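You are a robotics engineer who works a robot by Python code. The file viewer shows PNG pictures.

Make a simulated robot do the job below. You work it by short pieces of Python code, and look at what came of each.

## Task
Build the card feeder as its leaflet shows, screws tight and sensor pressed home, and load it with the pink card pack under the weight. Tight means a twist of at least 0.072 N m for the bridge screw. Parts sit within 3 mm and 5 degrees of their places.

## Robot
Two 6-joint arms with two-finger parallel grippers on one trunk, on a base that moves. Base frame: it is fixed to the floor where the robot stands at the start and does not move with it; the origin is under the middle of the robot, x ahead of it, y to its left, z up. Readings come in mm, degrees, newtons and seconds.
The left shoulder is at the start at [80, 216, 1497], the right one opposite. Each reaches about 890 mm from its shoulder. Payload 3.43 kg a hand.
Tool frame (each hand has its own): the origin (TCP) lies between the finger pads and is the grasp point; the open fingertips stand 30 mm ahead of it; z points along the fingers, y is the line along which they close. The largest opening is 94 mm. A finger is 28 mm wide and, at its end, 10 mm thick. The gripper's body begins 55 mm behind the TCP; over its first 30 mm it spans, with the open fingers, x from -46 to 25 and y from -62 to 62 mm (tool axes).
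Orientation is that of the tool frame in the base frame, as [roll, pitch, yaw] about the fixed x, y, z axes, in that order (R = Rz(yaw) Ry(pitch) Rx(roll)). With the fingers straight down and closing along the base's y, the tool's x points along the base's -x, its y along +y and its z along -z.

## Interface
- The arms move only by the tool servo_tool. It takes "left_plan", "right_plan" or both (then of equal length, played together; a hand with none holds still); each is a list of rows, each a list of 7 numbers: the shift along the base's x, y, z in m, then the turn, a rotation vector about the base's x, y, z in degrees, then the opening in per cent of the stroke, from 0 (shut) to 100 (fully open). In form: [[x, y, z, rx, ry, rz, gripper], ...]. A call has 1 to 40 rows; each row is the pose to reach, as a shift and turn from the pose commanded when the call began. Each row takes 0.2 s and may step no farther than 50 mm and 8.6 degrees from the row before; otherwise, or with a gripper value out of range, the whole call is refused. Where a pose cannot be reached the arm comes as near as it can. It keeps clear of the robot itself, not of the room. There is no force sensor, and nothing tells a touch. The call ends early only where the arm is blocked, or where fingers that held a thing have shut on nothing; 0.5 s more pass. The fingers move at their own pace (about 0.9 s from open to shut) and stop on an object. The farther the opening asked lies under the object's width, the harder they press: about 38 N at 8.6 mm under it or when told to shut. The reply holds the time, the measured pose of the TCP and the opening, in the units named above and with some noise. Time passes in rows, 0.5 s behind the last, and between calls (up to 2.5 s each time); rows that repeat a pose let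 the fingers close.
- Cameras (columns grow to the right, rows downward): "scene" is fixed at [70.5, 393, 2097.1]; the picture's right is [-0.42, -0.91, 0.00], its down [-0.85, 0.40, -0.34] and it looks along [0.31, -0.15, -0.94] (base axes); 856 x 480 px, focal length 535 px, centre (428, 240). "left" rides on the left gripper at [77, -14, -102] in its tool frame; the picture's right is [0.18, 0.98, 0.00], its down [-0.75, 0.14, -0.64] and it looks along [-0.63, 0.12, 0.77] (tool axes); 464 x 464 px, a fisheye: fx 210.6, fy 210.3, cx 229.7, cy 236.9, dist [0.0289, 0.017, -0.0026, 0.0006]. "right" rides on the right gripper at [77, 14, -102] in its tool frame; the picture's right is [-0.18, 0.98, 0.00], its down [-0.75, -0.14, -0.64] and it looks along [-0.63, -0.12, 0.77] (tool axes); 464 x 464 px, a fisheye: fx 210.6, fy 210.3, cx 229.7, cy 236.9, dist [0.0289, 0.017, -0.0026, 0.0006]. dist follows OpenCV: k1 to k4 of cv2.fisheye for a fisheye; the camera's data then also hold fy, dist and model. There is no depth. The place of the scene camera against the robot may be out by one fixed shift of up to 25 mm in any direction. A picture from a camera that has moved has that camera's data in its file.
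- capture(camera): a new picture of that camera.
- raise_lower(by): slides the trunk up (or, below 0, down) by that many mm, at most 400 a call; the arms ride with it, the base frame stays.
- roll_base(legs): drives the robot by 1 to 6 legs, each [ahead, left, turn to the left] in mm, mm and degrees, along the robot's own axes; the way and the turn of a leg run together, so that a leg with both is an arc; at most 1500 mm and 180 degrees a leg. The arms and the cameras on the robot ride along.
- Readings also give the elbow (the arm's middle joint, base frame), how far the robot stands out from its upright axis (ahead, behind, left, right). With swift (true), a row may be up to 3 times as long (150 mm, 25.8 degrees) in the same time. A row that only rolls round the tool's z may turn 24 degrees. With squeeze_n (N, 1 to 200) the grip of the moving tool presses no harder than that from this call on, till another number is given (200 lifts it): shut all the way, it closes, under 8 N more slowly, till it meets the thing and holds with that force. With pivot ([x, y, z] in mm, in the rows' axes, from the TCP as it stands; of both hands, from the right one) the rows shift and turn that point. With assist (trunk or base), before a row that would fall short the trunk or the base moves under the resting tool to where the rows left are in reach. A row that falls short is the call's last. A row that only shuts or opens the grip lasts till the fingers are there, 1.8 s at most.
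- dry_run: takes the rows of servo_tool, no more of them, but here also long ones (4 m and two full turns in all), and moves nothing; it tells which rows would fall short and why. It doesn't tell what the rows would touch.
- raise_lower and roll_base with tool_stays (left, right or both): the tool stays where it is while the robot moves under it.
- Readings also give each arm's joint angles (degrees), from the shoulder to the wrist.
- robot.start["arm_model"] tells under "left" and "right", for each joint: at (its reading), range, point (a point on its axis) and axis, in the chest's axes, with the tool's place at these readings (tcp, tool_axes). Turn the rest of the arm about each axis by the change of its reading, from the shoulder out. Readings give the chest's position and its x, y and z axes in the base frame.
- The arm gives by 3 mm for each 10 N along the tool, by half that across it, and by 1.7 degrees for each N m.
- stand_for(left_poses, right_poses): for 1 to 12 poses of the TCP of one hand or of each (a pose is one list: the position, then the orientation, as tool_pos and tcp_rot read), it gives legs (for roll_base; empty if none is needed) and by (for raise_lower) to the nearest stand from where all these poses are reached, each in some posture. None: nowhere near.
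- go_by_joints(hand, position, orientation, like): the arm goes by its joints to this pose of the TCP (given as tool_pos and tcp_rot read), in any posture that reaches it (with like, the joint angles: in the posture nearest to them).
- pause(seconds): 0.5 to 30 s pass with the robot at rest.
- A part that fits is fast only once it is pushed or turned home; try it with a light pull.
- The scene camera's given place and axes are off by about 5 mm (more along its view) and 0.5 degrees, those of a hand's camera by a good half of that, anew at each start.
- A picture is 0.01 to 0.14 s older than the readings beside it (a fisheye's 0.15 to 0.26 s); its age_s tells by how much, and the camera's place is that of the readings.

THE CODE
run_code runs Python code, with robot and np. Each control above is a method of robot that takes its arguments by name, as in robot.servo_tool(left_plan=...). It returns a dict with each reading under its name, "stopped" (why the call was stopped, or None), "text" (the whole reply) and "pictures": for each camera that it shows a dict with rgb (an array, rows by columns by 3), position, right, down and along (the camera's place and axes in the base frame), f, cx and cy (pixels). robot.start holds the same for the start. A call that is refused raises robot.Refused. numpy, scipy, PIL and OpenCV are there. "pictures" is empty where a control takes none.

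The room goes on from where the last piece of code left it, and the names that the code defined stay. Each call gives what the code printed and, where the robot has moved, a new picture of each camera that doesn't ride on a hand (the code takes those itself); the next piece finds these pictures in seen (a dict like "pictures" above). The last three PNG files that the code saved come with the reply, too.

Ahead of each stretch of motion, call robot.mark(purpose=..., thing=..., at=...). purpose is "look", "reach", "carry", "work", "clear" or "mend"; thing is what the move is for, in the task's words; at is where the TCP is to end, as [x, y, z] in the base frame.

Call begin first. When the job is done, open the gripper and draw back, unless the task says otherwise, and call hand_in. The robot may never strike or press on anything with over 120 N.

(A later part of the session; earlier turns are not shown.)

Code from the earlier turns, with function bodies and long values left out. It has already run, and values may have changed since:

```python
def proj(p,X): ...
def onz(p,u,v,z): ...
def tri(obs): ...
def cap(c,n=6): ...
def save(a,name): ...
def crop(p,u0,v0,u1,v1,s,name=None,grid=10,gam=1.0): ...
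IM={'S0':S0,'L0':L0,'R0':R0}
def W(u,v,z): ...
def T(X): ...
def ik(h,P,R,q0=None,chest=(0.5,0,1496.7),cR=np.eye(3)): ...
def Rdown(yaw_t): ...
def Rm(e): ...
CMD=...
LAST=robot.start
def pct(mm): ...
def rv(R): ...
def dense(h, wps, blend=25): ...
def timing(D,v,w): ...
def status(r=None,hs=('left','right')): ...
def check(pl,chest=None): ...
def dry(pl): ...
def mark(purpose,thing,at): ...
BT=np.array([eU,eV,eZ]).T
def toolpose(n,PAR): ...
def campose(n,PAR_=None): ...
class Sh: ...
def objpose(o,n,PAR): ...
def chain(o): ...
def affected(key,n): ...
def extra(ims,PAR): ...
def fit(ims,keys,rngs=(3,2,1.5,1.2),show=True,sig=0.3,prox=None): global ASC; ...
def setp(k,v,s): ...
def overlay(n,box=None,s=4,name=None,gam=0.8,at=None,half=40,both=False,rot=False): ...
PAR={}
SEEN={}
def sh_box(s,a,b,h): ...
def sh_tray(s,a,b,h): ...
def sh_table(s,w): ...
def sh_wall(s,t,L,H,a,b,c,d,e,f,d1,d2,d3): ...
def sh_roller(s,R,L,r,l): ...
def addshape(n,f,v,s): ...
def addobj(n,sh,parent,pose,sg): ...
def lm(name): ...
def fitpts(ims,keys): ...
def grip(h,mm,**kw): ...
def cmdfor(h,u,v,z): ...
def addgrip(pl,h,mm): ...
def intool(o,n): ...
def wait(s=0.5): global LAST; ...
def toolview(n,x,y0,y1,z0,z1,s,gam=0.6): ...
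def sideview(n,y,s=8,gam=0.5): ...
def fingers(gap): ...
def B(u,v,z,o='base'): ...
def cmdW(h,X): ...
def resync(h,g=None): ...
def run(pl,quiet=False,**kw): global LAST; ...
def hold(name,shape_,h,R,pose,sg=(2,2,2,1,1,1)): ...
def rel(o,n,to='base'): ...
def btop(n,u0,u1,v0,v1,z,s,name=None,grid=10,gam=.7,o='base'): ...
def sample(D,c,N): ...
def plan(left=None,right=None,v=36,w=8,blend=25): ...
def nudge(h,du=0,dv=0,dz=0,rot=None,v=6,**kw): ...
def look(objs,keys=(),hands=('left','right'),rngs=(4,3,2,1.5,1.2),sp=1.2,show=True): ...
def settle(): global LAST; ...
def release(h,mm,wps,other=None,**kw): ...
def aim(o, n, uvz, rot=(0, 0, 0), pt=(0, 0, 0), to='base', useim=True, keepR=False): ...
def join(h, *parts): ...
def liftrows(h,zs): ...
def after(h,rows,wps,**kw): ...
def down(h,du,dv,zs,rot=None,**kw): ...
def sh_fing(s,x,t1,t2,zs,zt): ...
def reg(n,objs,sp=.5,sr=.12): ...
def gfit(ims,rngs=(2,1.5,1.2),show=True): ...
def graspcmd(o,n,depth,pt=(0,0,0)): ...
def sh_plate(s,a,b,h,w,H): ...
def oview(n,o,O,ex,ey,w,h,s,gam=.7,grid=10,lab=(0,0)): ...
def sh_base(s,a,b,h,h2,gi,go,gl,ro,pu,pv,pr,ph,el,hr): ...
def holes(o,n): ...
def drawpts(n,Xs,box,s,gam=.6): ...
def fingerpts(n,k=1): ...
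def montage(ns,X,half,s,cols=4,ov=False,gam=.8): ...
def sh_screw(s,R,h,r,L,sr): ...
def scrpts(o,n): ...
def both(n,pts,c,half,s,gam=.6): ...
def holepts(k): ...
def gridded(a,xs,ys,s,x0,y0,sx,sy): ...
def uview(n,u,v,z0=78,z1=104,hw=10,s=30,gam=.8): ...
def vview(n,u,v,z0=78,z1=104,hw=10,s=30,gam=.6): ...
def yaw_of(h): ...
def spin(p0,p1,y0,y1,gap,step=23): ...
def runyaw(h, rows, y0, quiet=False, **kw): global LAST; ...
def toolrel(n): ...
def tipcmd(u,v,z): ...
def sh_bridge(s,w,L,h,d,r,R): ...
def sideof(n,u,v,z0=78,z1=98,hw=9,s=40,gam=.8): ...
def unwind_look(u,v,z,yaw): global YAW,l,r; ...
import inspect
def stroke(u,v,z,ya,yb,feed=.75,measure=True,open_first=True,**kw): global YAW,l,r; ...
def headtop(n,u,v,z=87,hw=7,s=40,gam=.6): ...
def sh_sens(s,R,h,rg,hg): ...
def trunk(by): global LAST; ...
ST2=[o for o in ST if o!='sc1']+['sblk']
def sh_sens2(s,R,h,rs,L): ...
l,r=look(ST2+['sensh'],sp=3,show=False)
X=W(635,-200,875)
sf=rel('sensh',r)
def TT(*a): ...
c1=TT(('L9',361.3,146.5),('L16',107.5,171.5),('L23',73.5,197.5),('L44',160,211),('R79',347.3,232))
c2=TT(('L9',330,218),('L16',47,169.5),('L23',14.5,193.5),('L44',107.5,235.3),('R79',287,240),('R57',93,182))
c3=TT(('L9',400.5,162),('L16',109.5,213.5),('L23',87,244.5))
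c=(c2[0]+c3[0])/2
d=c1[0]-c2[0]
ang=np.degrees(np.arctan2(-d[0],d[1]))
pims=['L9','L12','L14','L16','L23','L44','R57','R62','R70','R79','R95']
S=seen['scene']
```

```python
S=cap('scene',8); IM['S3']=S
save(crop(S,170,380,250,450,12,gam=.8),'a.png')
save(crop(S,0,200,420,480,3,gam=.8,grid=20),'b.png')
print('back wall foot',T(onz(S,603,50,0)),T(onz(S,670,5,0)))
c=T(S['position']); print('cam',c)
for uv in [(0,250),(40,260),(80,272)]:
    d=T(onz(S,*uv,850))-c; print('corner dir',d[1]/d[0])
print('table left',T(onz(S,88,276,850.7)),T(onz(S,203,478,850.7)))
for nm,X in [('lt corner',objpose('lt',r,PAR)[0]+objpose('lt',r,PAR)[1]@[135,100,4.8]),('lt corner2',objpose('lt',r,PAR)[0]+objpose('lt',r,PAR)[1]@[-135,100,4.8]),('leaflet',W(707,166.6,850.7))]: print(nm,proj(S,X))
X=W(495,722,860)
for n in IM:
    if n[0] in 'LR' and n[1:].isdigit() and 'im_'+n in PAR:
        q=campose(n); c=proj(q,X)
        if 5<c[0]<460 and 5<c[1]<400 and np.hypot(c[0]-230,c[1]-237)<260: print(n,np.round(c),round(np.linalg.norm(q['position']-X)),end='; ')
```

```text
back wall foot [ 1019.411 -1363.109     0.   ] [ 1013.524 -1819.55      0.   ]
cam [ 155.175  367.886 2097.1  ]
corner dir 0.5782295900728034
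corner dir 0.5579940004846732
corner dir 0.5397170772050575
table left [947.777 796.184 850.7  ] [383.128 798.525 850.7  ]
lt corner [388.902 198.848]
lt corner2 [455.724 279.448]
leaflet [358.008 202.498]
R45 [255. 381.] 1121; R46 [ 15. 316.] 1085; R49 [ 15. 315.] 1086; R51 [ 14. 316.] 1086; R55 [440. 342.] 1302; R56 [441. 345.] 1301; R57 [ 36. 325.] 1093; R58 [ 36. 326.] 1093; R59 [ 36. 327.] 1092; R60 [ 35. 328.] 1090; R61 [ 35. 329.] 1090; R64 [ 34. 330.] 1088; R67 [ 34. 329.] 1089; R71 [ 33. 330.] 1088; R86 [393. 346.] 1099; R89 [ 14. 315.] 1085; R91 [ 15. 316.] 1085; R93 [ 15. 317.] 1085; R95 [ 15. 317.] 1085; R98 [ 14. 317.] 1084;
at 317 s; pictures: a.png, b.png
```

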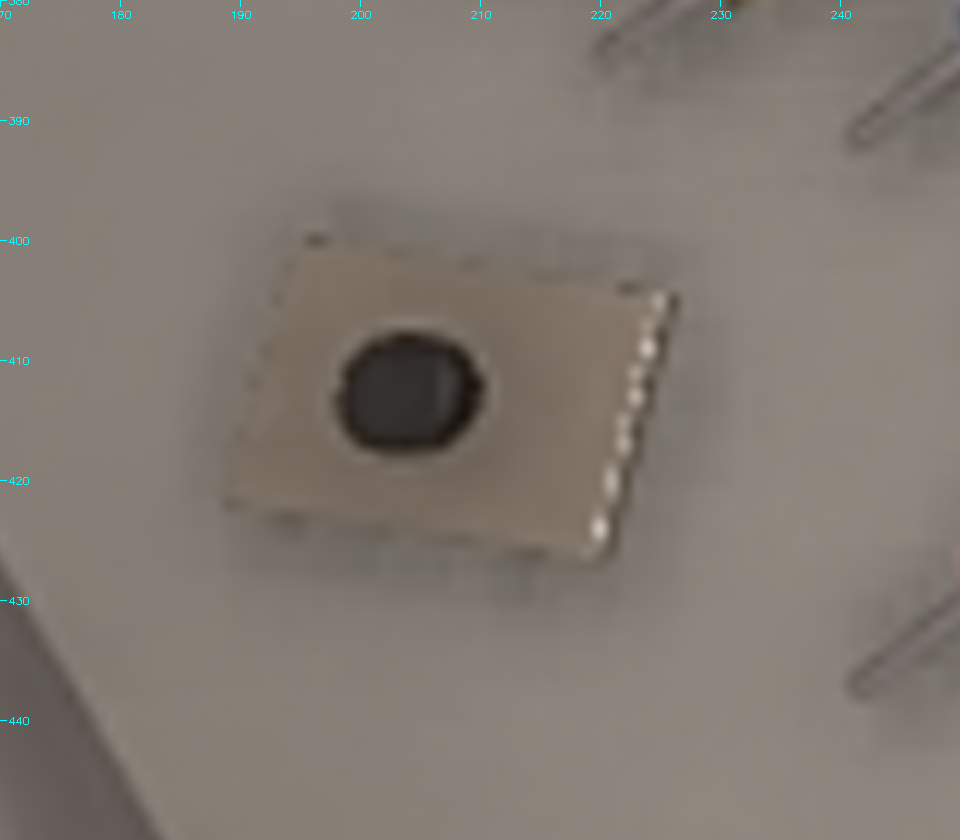

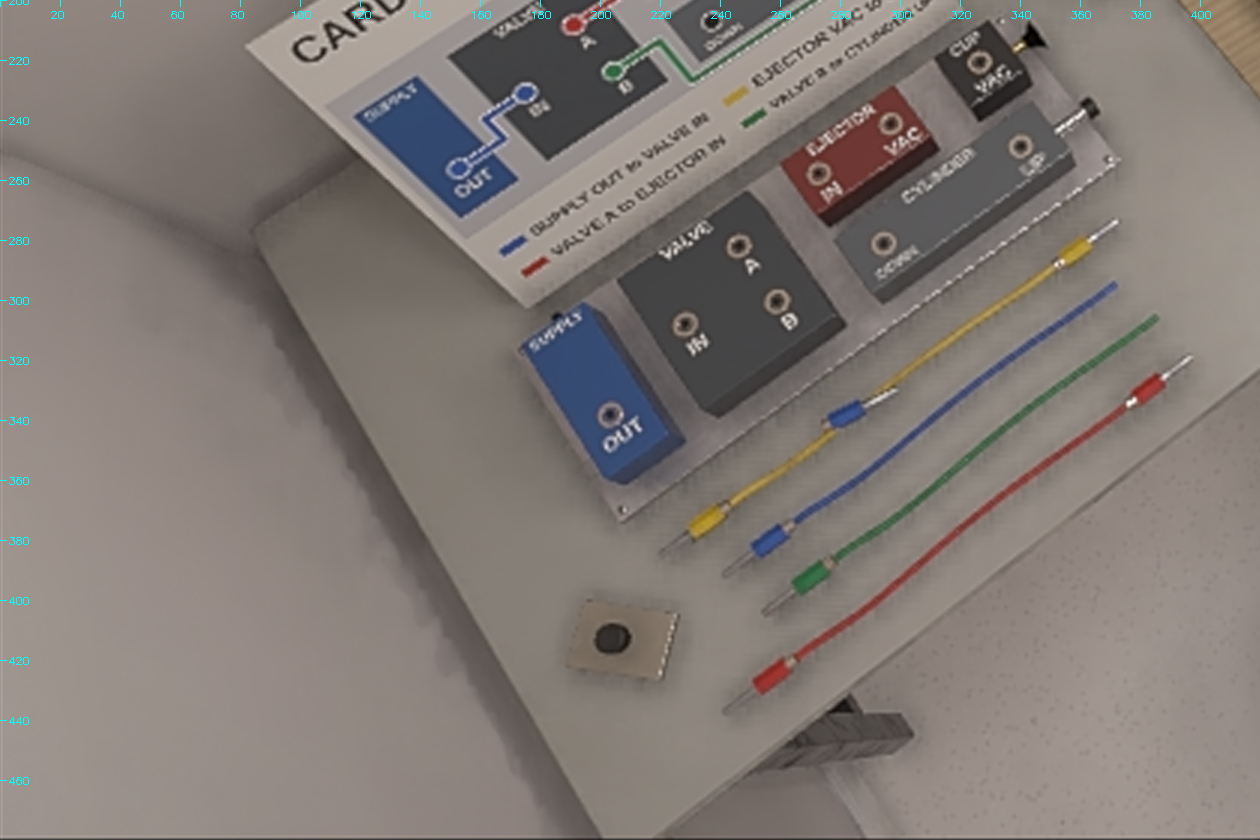

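```python
o=np.array([2.3,-2.8])
C=np.array([T(onz(S,*(np.array(p)-o),857)) for p in [(194.5,399.5),(226,404.5),(220.5,427),(188.5,422)]]); print(C,C.mean(0))
d=(C[0]+C[3]-C[1]-C[2])/2; print('len',np.linalg.norm(d),np.linalg.norm(C[0]-C[3]),'angle of long axis from +V',np.degrees(np.arctan2(-d[0],d[1])))
for z in (870,880,890): print(z,T(onz(S,*(np.array([203,412.8])-o),z)))
print('left wall foot',T(onz(S,283,460,0)),T(onz(S,296,478,0)))
for ch in (1406,1451,1461,1476,1300,1285,1270,1380):
    print('chest',ch)
    for nm,h,P,y in [('pack','right',W(642.2,-202.7,907),91.6),('pack+','right',B(0,0,172),90),('w','left',W(495,720,895),200),('w+','left',B(0,0,160),160),('wput','left',B(0,0,138),160)]:
        q,e=ik(h,P,Rdown(y),np.array(LAST[h+'_joint angles']),chest=(0,0,ch))
        if e<8: print('  ',nm,np.round(q),round(e,1))
```

```text
[[532.172 738.771 857.   ]
 [480.095 688.789 857.   ]
 [446.5   722.142 857.   ]
 [498.432 772.407 857.   ]] [489.3   730.527 857.   ]
len 72.22841448939954 47.64222320448076 angle of long axis from +V -46.055049407150264
870 [492.3   733.885 870.   ]
880 [489.553 730.903 880.   ]
890 [486.806 727.92  890.   ]
left wall foot [413.739 833.098   0.   ] [334.46  828.347   0.   ]
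chest 1406
   pack [-15.  52.   0.  26.   0. -78.  91.] 0.0
   w+ [ -37.   36.    0.   75.    0. -111.   30.] 0.0
   wput [ -37.   36.    0.   72.    0. -108.   30.] 0.0
chest 1451
   pack+ [ -12.   18.    0.   98.    0. -115.   89.] 5.5
   w+ [ -37.   35.    0.   69.    0. -104.   30.] 0.0
   wput [ -37.   34.    0.   66.    0. -100.   30.] 0.0
chest 1461
   pack+ [ -12.   18.    0.   97.    0. -115.   89.] 0.0
   w+ [ -37.   35.    0.   68.    0. -102.   30.] 0.0
   wput [-37.  34.   0.  64.   0. -99.  30.] 0.0
chest 1476
   pack+ [ -12.   17.    0.   95.    0. -112.   89.] 0.0
   w+ [ -37.   34.    0.   65.    0. -100.   30.] 0.0
   wput [-37.  34.   0.  62.   0. -96.  30.] 0.0
chest 1300
   pack [ -15.   48.    0.   54.    0. -102.   91.] 0.0
   w [ 68.  58.   0.  32.  -0. -90. -35.] 0.0
chest 1285
   pack [ -15.   48.    0.   56.    0. -104.   91.] 0.0
   w [ 68.  57.   0.  36.  -0. -93. -35.] 0.0
chest 1270
   pack [ -15.   49.    0.   57.    0. -106.   91.] 0.0
   w [ 68.  57.   0.  39.  -0. -96. -35.] 0.0
chest 1380
   pack [-15.  49.   0.  37.   0. -86.  91.] 0.0
   w+ [ -37.   38.    0.   77.    0. -115.   30.] 0.0
   wput [ -37.   37.    0.   75.    0. -112.   30.] 0.0
at 317 s; pictures: none, as the robot has not moved
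```

```python
p0,R0,_=CMD['right']
Pp=cmdW('right',W(642.2,-202.7,973))
keep=list(CMD['right']); CMD['right'][2]=pct(30)
plr=plan(right=[(p0+[0,0,34],R0,32),(p0+W(95,45,34),Rdown(91),55),(Pp,Rdown(91.6),66)],blend=12)['right']
CMD['right']=keep
pll=plan(left=[(W(600,170,1020),Rdown(185),30),(W(600,450,1045),Rdown(228),40),(W(489,728,1062),Rdown(265),45)],blend=90,v=42)['left']
n=len(pll)-1
keep=list(CMD['right']); CMD['right'][2]=pct(30)
D=dense('right',[(p0+[0,0,34],R0,32),(p0+W(95,45,34),Rdown(91),55),(Pp,Rdown(91.6),66)],12); plr=sample(D,timing(D,36,8),n+1)
CMD['right']=keep
pl={'right':[(p0,R0,pct(30))]+plr,'left':[tuple(CMD['left'])]+pll}
check(pl); dry(pl)
print([np.round(T(x[0]-B(0,0,29.5))).tolist()+[round(x[2])] for x in pl['right']])
print([np.round(T(x[0])).tolist() for x in pl['left']])
```

```text
right 23 rows; worst 0.0 qmin [ -15.   17.    0.   36.    0. -113.   81.] qmax [ -4.  49.   0.  94.   0. -85.  91.]
left 23 rows; worst 0.1 qmin [ -17.   17.    0.   34.   -0. -115.   -0.] qmax [ 68.  58.   0.  96.   0. -92.  29.]
every row is in reach
[[0.0, -64.0, 94.0, 32], [0.0, -64.0, 98.0, 32], [0.0, -64.0, 107.0, 33], [0.0, -64.0, 119.0, 33], [6.0, -61.0, 128.0, 35], [17.0, -56.0, 128.0, 38], [27.0, -51.0, 128.0, 41], [38.0, -46.0, 128.0, 44], [49.0, -41.0, 128.0, 46], [59.0, -36.0, 128.0, 49], [70.0, -31.0, 128.0, 52], [80.0, -26.0, 128.0, 55], [91.0, -21.0, 128.0, 57], [100.0, -15.0, 125.0, 59], [109.0, -9.0, 121.0, 61], [118.0, -2.0, 116.0, 63], [126.0, 4.0, 112.0, 64], [135.0, 11.0, 107.0, 66], [143.0, 17.0, 103.0, 67], [152.0, 24.0, 98.0, 69], [158.0, 28.0, 95.0, 70], [160.0, 30.0, 94.0, 70], [160.0, 30.0, 94.0, 70]]
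[[520.0, -30.0, 1000.0], [525.0, -17.0, 1001.0], [537.0, 12.0, 1004.0], [552.0, 51.0, 1008.0], [568.0, 89.0, 1012.0], [581.0, 128.0, 1016.0], [591.0, 169.0, 1020.0], [597.0, 209.0, 1023.0], [600.0, 251.0, 1027.0], [600.0, 292.0, 1031.0], [600.0, 334.0, 1035.0], [600.0, 375.0, 1038.0], [597.0, 416.0, 1042.0], [590.0, 457.0, 1045.0], [579.0, 497.0, 1048.0], [565.0, 537.0, 1050.0], [550.0, 575.0, 1053.0], [535.0, 614.0, 1055.0], [519.0, 652.0, 1057.0], [504.0, 691.0, 1060.0], [493.0, 718.0, 1061.0], [489.0, 727.0, 1062.0], [489.0, 728.0, 1062.0]]
at 317 s; pictures: scene
```

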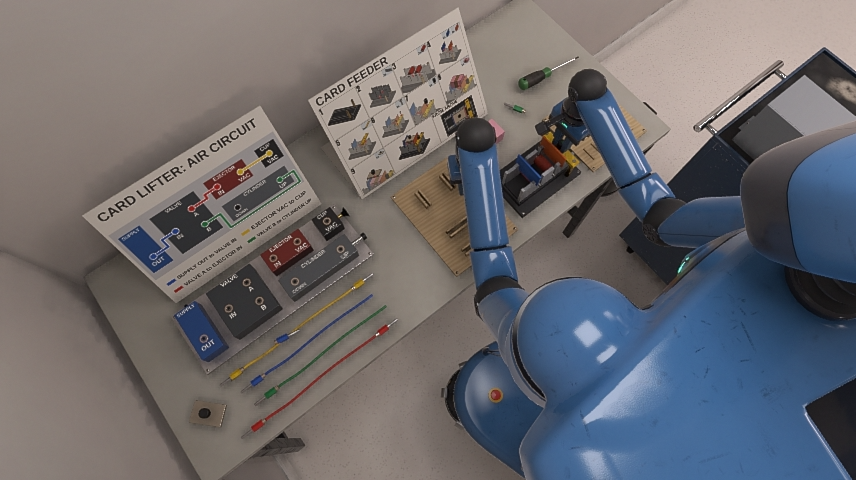

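```python
pll=plan(left=[(W(603,170,1008),Rdown(185),30),(W(603,450,1035),Rdown(228),40),(W(489,728,1062),Rdown(265),45)],blend=90,v=42)['left']
keep=list(CMD['right']); CMD['right'][2]=pct(30)
D=dense('right',[(p0+[0,0,30],R0,32),(p0+W(95,45,28),Rdown(91),55),(Pp,Rdown(91.6),66)],12); plr=sample(D,timing(D,36,8),len(pll))
CMD['right']=keep
pl={'right':[(p0,R0,pct(30))]+plr,'left':[tuple(CMD['left'])]+pll}
check(pl); dry(pl)
mark('reach','pink card pack',Pp-[0,0,66])
run(pl); trunk(-45); settle(); status()
r,=look(ST2+['pack0'],sp=2)
print(intool('pack0',r))
def grab(h,name):
    p=cap(h,6); IM[name]=p; p.update(cmd=list(CMD[h]),tcp=np.array(LAST[h+'_tool_pos']),R=Rm(LAST[h+'_tcp_rot']),gap=LAST[h+'_finger_gap']); p['with']={}; reg(name,[],.7,.12); return name
grab('left','LW0')
save(np.hstack([crop(IM['LW0'],0,0,464,340,2,grid=20,gam=.8),overlay(r,(0,0,464,340),2)]),'a.png')
```

```text
right 23 rows; worst 0.0 qmin [ -15.   17.    0.   36.    0. -112.   81.] qmax [ -4.  49.   0.  94.   0. -85.  91.]
left 23 rows; worst 0.0 qmin [ -17.   17.    0.   34.   -0. -113.   -0.] qmax [ 68.  58.   0.  96.   0. -92.  29.]
every row is in reach
right uvz [ 642.245 -204.088  973.9  ] err [ 0.133 -1.996 -0.024] rot err [-0.103  0.097 -0.   ] gap 66.5 q [-15.0, 49.5, 0.0, 35.3, -0.1, -84.9, 90.7]
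left uvz [ 489.274  728.252 1062.6  ] err [0.274 0.252 0.6  ] rot err [ 0.1   -0.009  0.1  ] gap 45.7 q [68.4, 58.8, 0.0, 32.8, -0.1, -91.5, 29.5]
t 322.6 chest [-0.1, 0.7, 1451.2] stopped None
chest 1451.2 -> 1406.6
left uvz [ 490.542  727.966 1017.2  ] err [ 1.542 -0.034  0.2  ] rot err [0.108 0.091 0.   ] gap 45.7 q [68.4, 58.6, 0.0, 33.2, -0.1, -91.7, 29.4]
right uvz [ 642.981 -204.459  928.8  ] err [ 0.869 -2.367 -0.124] rot err [-0.103  0.097 -0.   ] gap 66.5 q [-14.9, 49.6, 0.0, 35.2, -0.1, -84.8, 90.6]
t 324.3 chest [-0.4, -0.3, 1406.7] stopped None
{'L109': (66, 0.27), 'R109': (787, 0.23)}
im_L109 [ 0.781  0.132  0.05   0.162  0.108 -0.002] +- [0.73  0.728 0.727 0.086 0.086 0.086]
im_R109 [ 1.375 -1.63   0.543 -0.11  -0.005 -0.079] +- [0.078 0.08  0.13  0.043 0.048 0.027]
Traceback (most recent call last):
  File "code115", line 9, in <module>
    r,=look(ST2+['pack0'],sp=2)
    ^^
ValueError: too many values to unpack (expected 1)
at 324 s; pictures: scene
```

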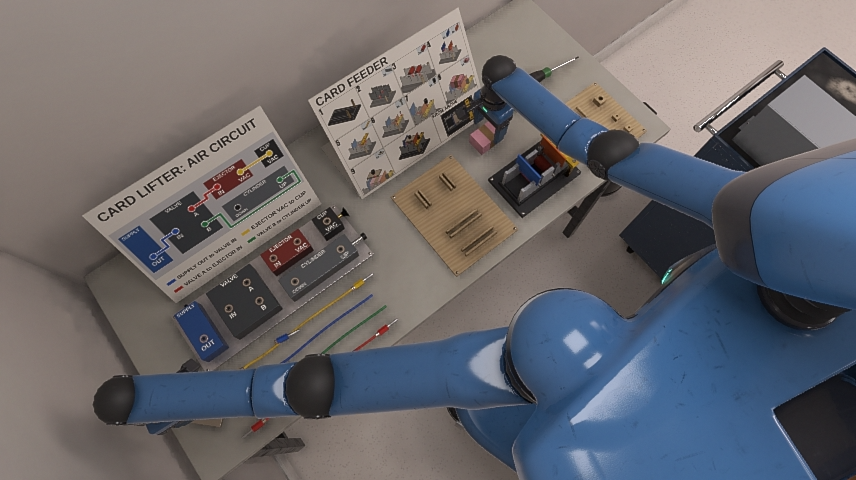

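```python
l,r='L109','R109'
print(intool('pack0',r))
save(np.hstack([crop(IM[l],0,0,464,340,2,grid=20,gam=.8),overlay(r,(0,0,464,340),2)]),'a.png')
save(overlay(r,(160,110,300,280),6),'b.png')
```

```text
(array([ 1.715, -1.253, 38.422]), array([[ 0.001,  1.   , -0.001],
       [ 1.   , -0.001, -0.001],
       [-0.001, -0.001, -1.   ]]))
at 324 s; pictures: a.png, b.png
```

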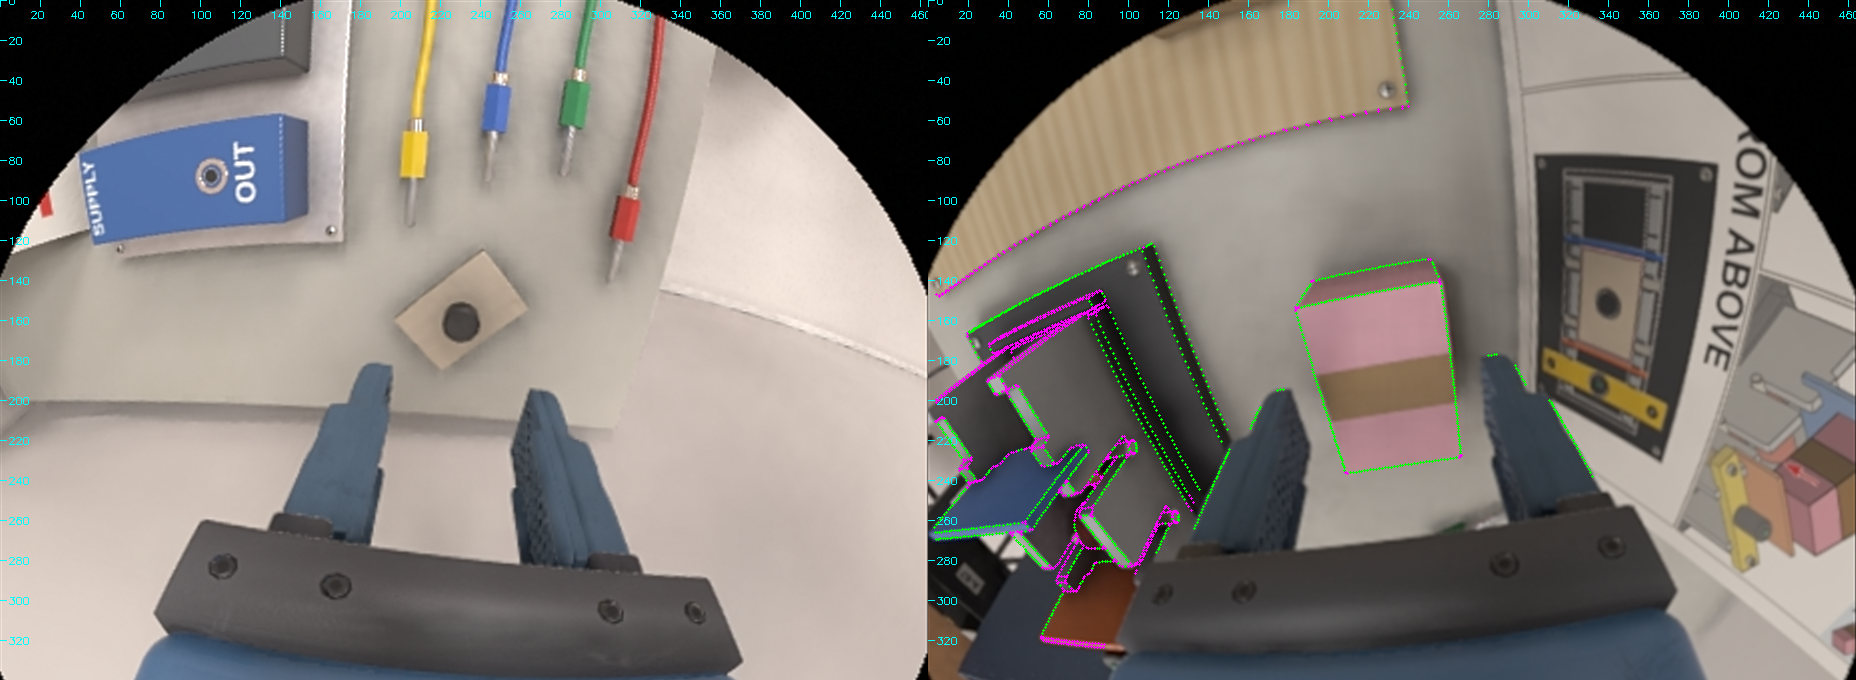

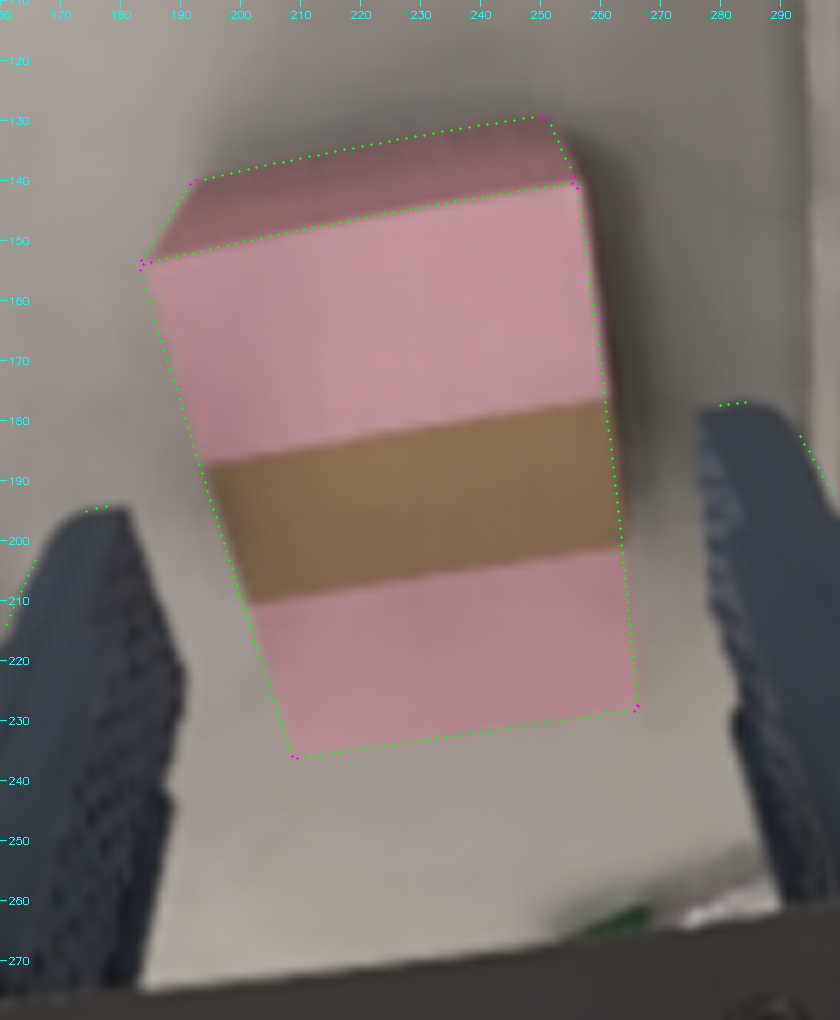

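```python
Pg=graspcmd('pack0',r,17.3); p0,R0,g0=CMD['right']; print(T(Pg-p0))
assert np.linalg.norm((Pg-p0)[:2])<4 and -24<(Pg-p0)[2]<-18
pl=addgrip(plan(right=[(Pg,R0,62)],v=12),'right',0); dry(pl)
mark('reach','pink card pack',Pg); run(pl); settle()
r,=look(ST2+['pack0'],hands=('right',),sp=2); print(intool('pack0',r)[0]); rG=r
save(overlay(r,(150,110,320,280),5),'b.png')
q=campose('L109'); print('wall foot',T(onz(q,335,145,0)),T(onz(q,460,181,0)),'skirting top?',T(onz(q,335,153,80)),'table edge',T(onz(q,306,214,850.7)),T(onz(q,20,200,850.7)))
```

```text
[ -1.35    1.627 -21.122]
every row is in reach
right uvz [ 641.187 -202.415  907.6  ] err [ 0.425 -1.949 -0.202] rot err [-0.106  0.197 -0.   ] gap 50.2 q [-15.2, 51.8, 0.0, 26.9, -0.1, -78.9, 90.8]
t 326.4 chest [-0.4, -0.4, 1406.7] stopped None
{'R110': (616, 0.22)}
im_R110 [ 1.407 -0.804  1.12  -0.172  0.093 -0.071] +- [0.056 0.066 0.115 0.052 0.051 0.031]
[-0.782 -0.    17.878]
wall foot [-124.143  849.481    0.   ] [-1447.408   793.021     0.   ] skirting top? [-93.974 878.087  80.   ] table edge [359.252 812.948 850.7  ] [891.316 816.541 850.7  ]
at 327 s; pictures: scene, b.png
```

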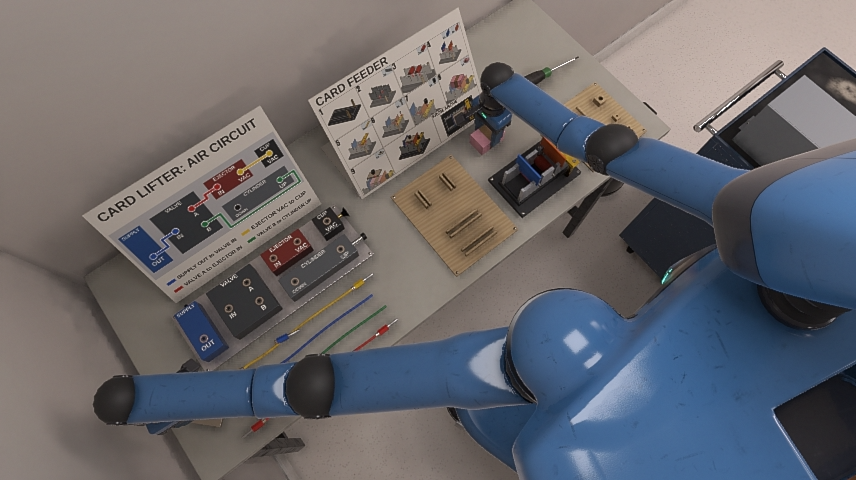

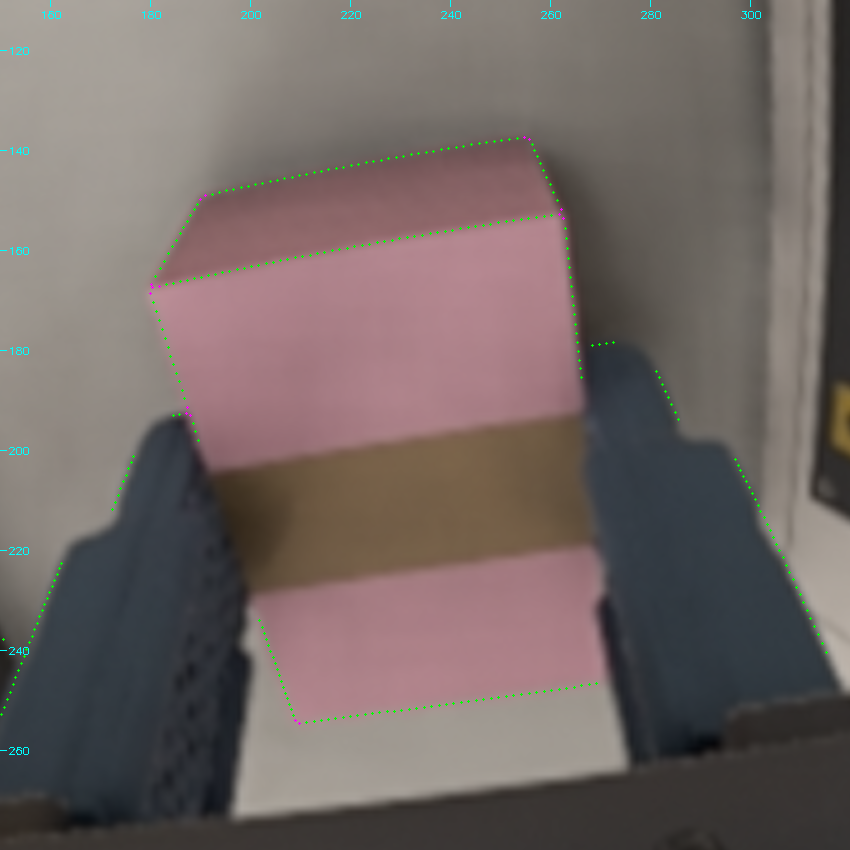

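```python
Pt,Rt=toolpose(rG,PAR); pp,rr=objpose('pack0',rG,PAR)
hold('packh','pack','right',Rt,[*(BT.T@(pp-Pt)),*rv(BT.T@rr)],(.4,.6,.4,.6,.3,.3))
print(intool('packh',rG)[0],intool('pack0',rG)[0])
Ph=cmdW('right',B(.27,-.12+.78+1.5,170.8)); Rh=Rdown(90.2)
mark('carry','pink card pack',Ph-[0,0,58])
trunk(62)
p0,R0,g0=CMD['right']
pl=plan(right=[(cmdW('right',B(95,15,176)),Rdown(91),0),(Ph+W(25,3,5),Rh,0),(Ph,Rh,0)],v=30)
check(pl); dry(pl); print([np.round(T(x[0]-B(0,0,57.4+.9))).tolist() for x in pl['right']], LAST['right_finger_gap'])
assert LAST['right_finger_gap']>47
run(pl); settle()
r,=look(ST2+['packh'],['p_packh','p_blue','p_orange'],hands=('right',),sp=2)
print(rel('packh',r))
def grab(h,name):
    p=cap(h,6); IM[name]=p; p.update(cmd=list(CMD[h]),tcp=np.array(LAST[h+'_tool_pos']),R=Rm(LAST[h+'_tcp_rot']),gap=LAST[h+'_finger_gap']); p['with']={}; reg(name,[],.7,.12); return name
grab('left','LW1')
save(np.hstack([crop(IM[r],140,80,320,280,4,gam=.8),overlay(r,(140,80,320,280),4)]),'b.png')
```

```text
[-0.782 -0.    17.878] [-0.782 -0.    17.878]
chest 1406.7 -> 1468.4
right 9 rows; worst 0.0 qmin [ -15.   18.    0.   38.    0. -114.   90.] qmax [-13.  47.   0.  96.   0. -85.  91.]
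every row is in reach
[[151.0, 30.0, 68.0], [135.0, 26.0, 83.0], [113.0, 20.0, 102.0], [87.0, 15.0, 116.0], [58.0, 11.0, 119.0], [28.0, 6.0, 118.0], [8.0, 4.0, 115.0], [1.0, 3.0, 114.0], [0.0, 3.0, 113.0]] 50.2
right uvz [ 481.846 -229.445 1023.6  ] err [-0.074 -0.343  1.198] rot err [-0.3   -0.101  0.1  ] gap 50.2 q [-12.5, 17.6, 0.0, 96.1, -0.3, -113.8, 89.4]
t 330.4 chest [1.2, -0.0, 1468.4] stopped None
{'R111': (488, 0.14)}
im_R111 [-0.317 -0.558  0.691 -0.242 -0.156  0.038] +- [0.142 0.194 0.26  0.07  0.057 0.062]
p_packh [ -0.197  -0.67  -17.663   0.318   0.064   1.523] +- [0.097 0.11  0.217 0.187 0.252 0.164]
p_blue [  1.075  40.87  109.079   0.317  -0.01   -0.045] +- [0.326 0.257 0.861 0.21  0.292 0.181]
p_orange [  0.4 -40.8 109.    0.    0.    0. ] +- [1.  1.  1.  2.  0.3 1. ]
[ -0.187   0.917 153.828   0.245  -0.196  -0.035]
at 331 s; pictures: scene, b.png
```

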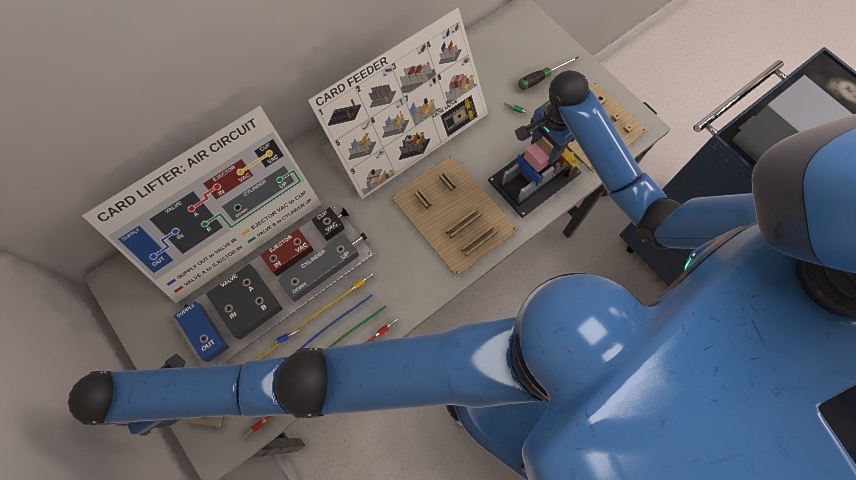

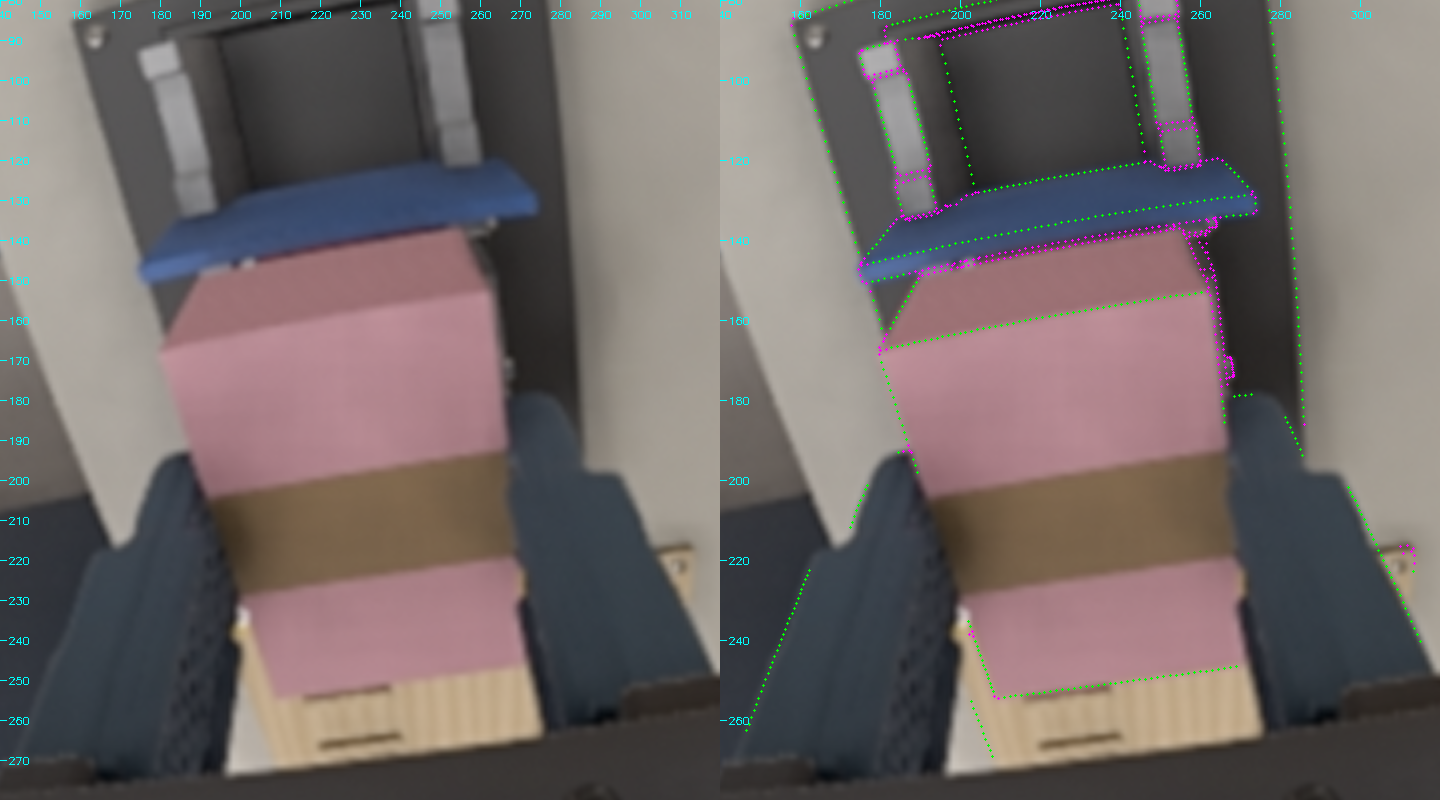

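```python
PAR['p_orange'][:]=[1.014,-41.219,109.324,-0.019,-0.087,0.058]
fit(['L102','R102','L108','R108','R97','R109',r],['p_orange','p_blue'])
vc=(PAR['p_orange'][1]+PAR['p_blue'][1])/2; print('centre',vc)
assert abs(vc)<.6
down('right',.3,vc-.95,[2,4.5,7,10]); settle()
r,=look(ST2+['packh'],['p_packh'],hands=('right',),sp=2.5)
print(rel('packh',r))
save(np.hstack([crop(IM[r],140,80,320,280,4,gam=.8),overlay(r,(140,80,320,280),4)]),'b.png')
```

```text
{'L102': (961, 0.14), 'R102': (841, 0.12), 'L108': (940, 0.14), 'R108': (891, 0.14), 'R97': (755, 0.15), 'R109': (787, 0.22), 'R111': (485, 0.14)}
p_orange [  0.807 -41.046 109.528   0.066   0.028  -0.132] +- [0.11  0.085 0.194 0.114 0.193 0.103]
p_blue [  0.78   40.971 109.289   0.236  -0.114   0.035] +- [0.064 0.021 0.05  0.09  0.114 0.048]
centre -0.037521148337479104
right uvz [ 480.994 -231.406 1011.5  ] err [-1.226 -1.316 -0.902] rot err [-0.2   -0.001  0.1  ] gap 50.2 q [-12.4, 17.3, 0.0, 94.7, -0.3, -112.0, 89.3]
t 332.0 chest [1.0, -0.0, 1468.4] stopped None
{'R112': (553, 0.15)}
im_R112 [ 0.115 -1.01   0.366 -0.208 -0.135  0.071] +- [0.125 0.119 0.229 0.06  0.059 0.055]
p_packh [ -0.138  -0.692 -17.679   0.164   0.066   1.64 ] +- [0.1   0.097 0.224 0.177 0.264 0.17 ]
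[  0.591  -0.54  143.486   0.126  -0.17    0.115]
at 333 s; pictures: scene, b.png
```

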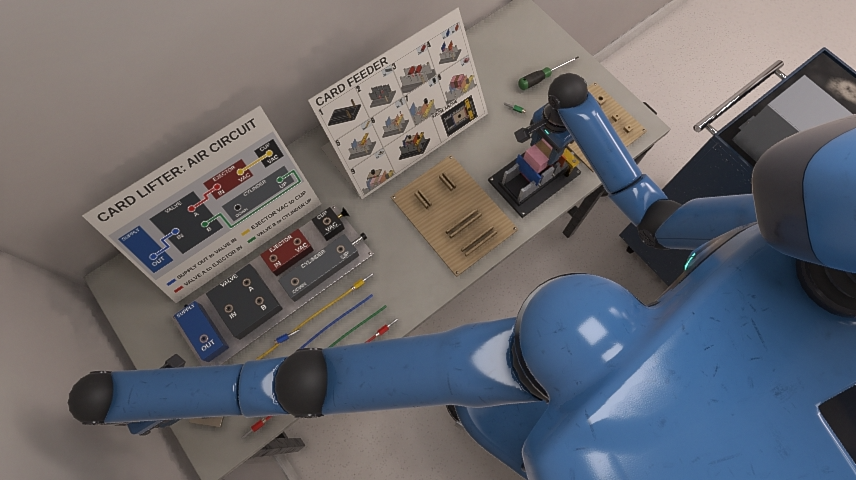

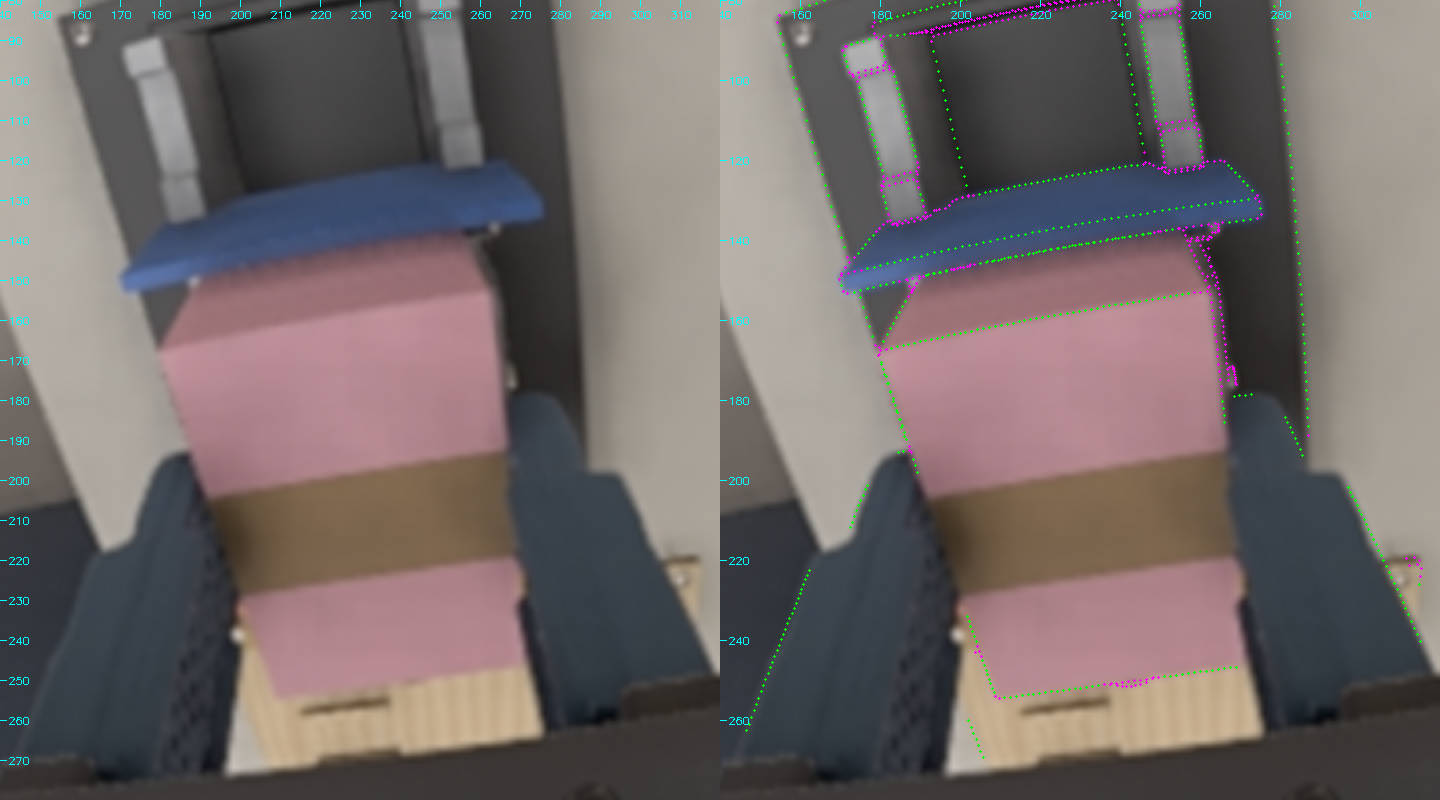

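```python
down('right',-.3,.4,[4,11,18,22.5,25.5,28]); settle()
r,=look(ST2+['packh'],['p_packh'],hands=('right',),sp=2.5)
print(rel('packh',r))
save(np.hstack([crop(IM[r],140,80,320,280,4,gam=.8),overlay(r,(140,80,320,280),4)]),'b.png')
```

```text
right uvz [ 481.265 -231.57   985.4  ] err [-0.655 -1.879  0.998] rot err [-0.2   -0.101  0.1  ] gap 50.2 q [-12.3, 16.2, 0.0, 91.1, -0.3, -107.3, 89.2]
t 334.2 chest [1.0, -0.1, 1468.4] stopped None
{'R113': (622, 0.13)}
im_R113 [ 0.149 -1.594  0.631 -0.211 -0.178  0.032] +- [0.077 0.076 0.147 0.052 0.048 0.041]
p_packh [ -0.237  -0.517 -17.311  -0.089   0.087   1.526] +- [0.076 0.109 0.197 0.198 0.258 0.134]
[  0.241  -0.545 116.12   -0.129  -0.186  -0.039]
at 335 s; pictures: scene, b.png
```

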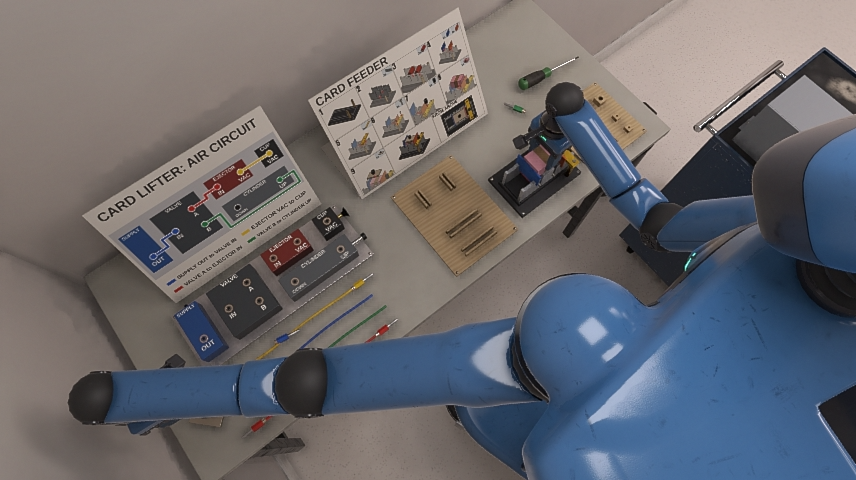

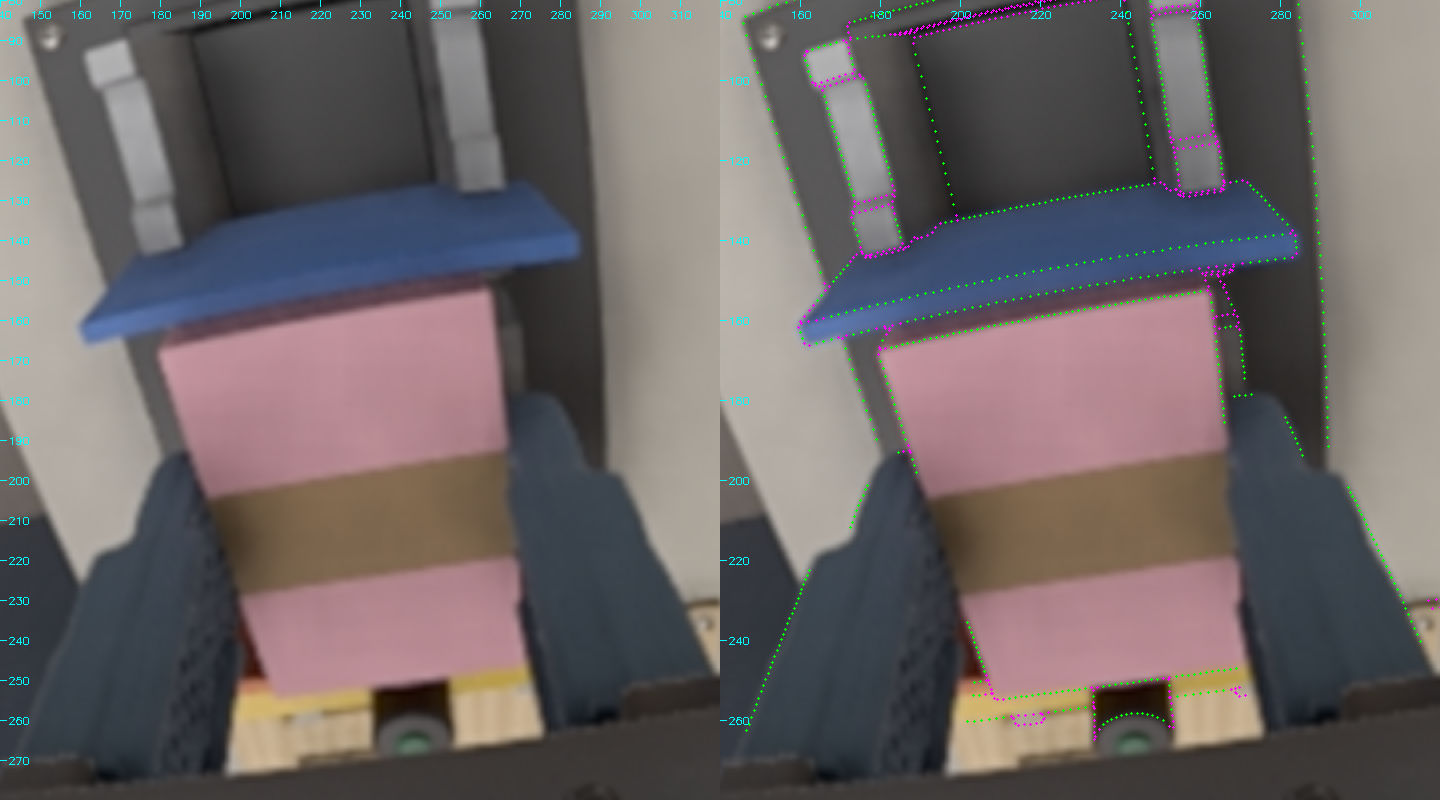

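```python
down('right',0,.5,[4,11,17,20.3,21.8]); settle()
r,=look(ST2+['packh'],['p_packh'],hands=('right',),sp=2.5)
print(rel('packh',r),toolrel(r))
save(np.hstack([crop(IM[r],140,80,320,280,4,gam=.8),overlay(r,(140,80,320,280),4)]),'b.png')
save(np.hstack([crop(IM[n],185,105,275,195,8,gam=1.) for n in ('L109','LW1')]),'a.png')
```

```text
right uvz [ 482.048 -230.824  963.6  ] err [ 0.128 -1.633  0.998] rot err [-0.2   -0.101  0.1  ] gap 50.2 q [-12.4, 15.8, 0.0, 87.9, -0.2, -103.7, 89.3]
t 335.8 chest [1.1, -0.0, 1468.4] stopped None
{'R114': (601, 0.14)}
im_R114 [ 0.455 -1.312  1.24  -0.21  -0.184  0.012] +- [0.069 0.052 0.126 0.049 0.045 0.044]
p_packh [ -0.273  -0.738 -17.48    0.026   0.126   1.472] +- [0.087 0.38  0.261 0.442 0.257 0.17 ]
[ 0.51   0.016 94.759 -0.012 -0.156 -0.112] [ 0.772  0.667 82.741]
at 336 s; pictures: scene, b.png, a.png
```

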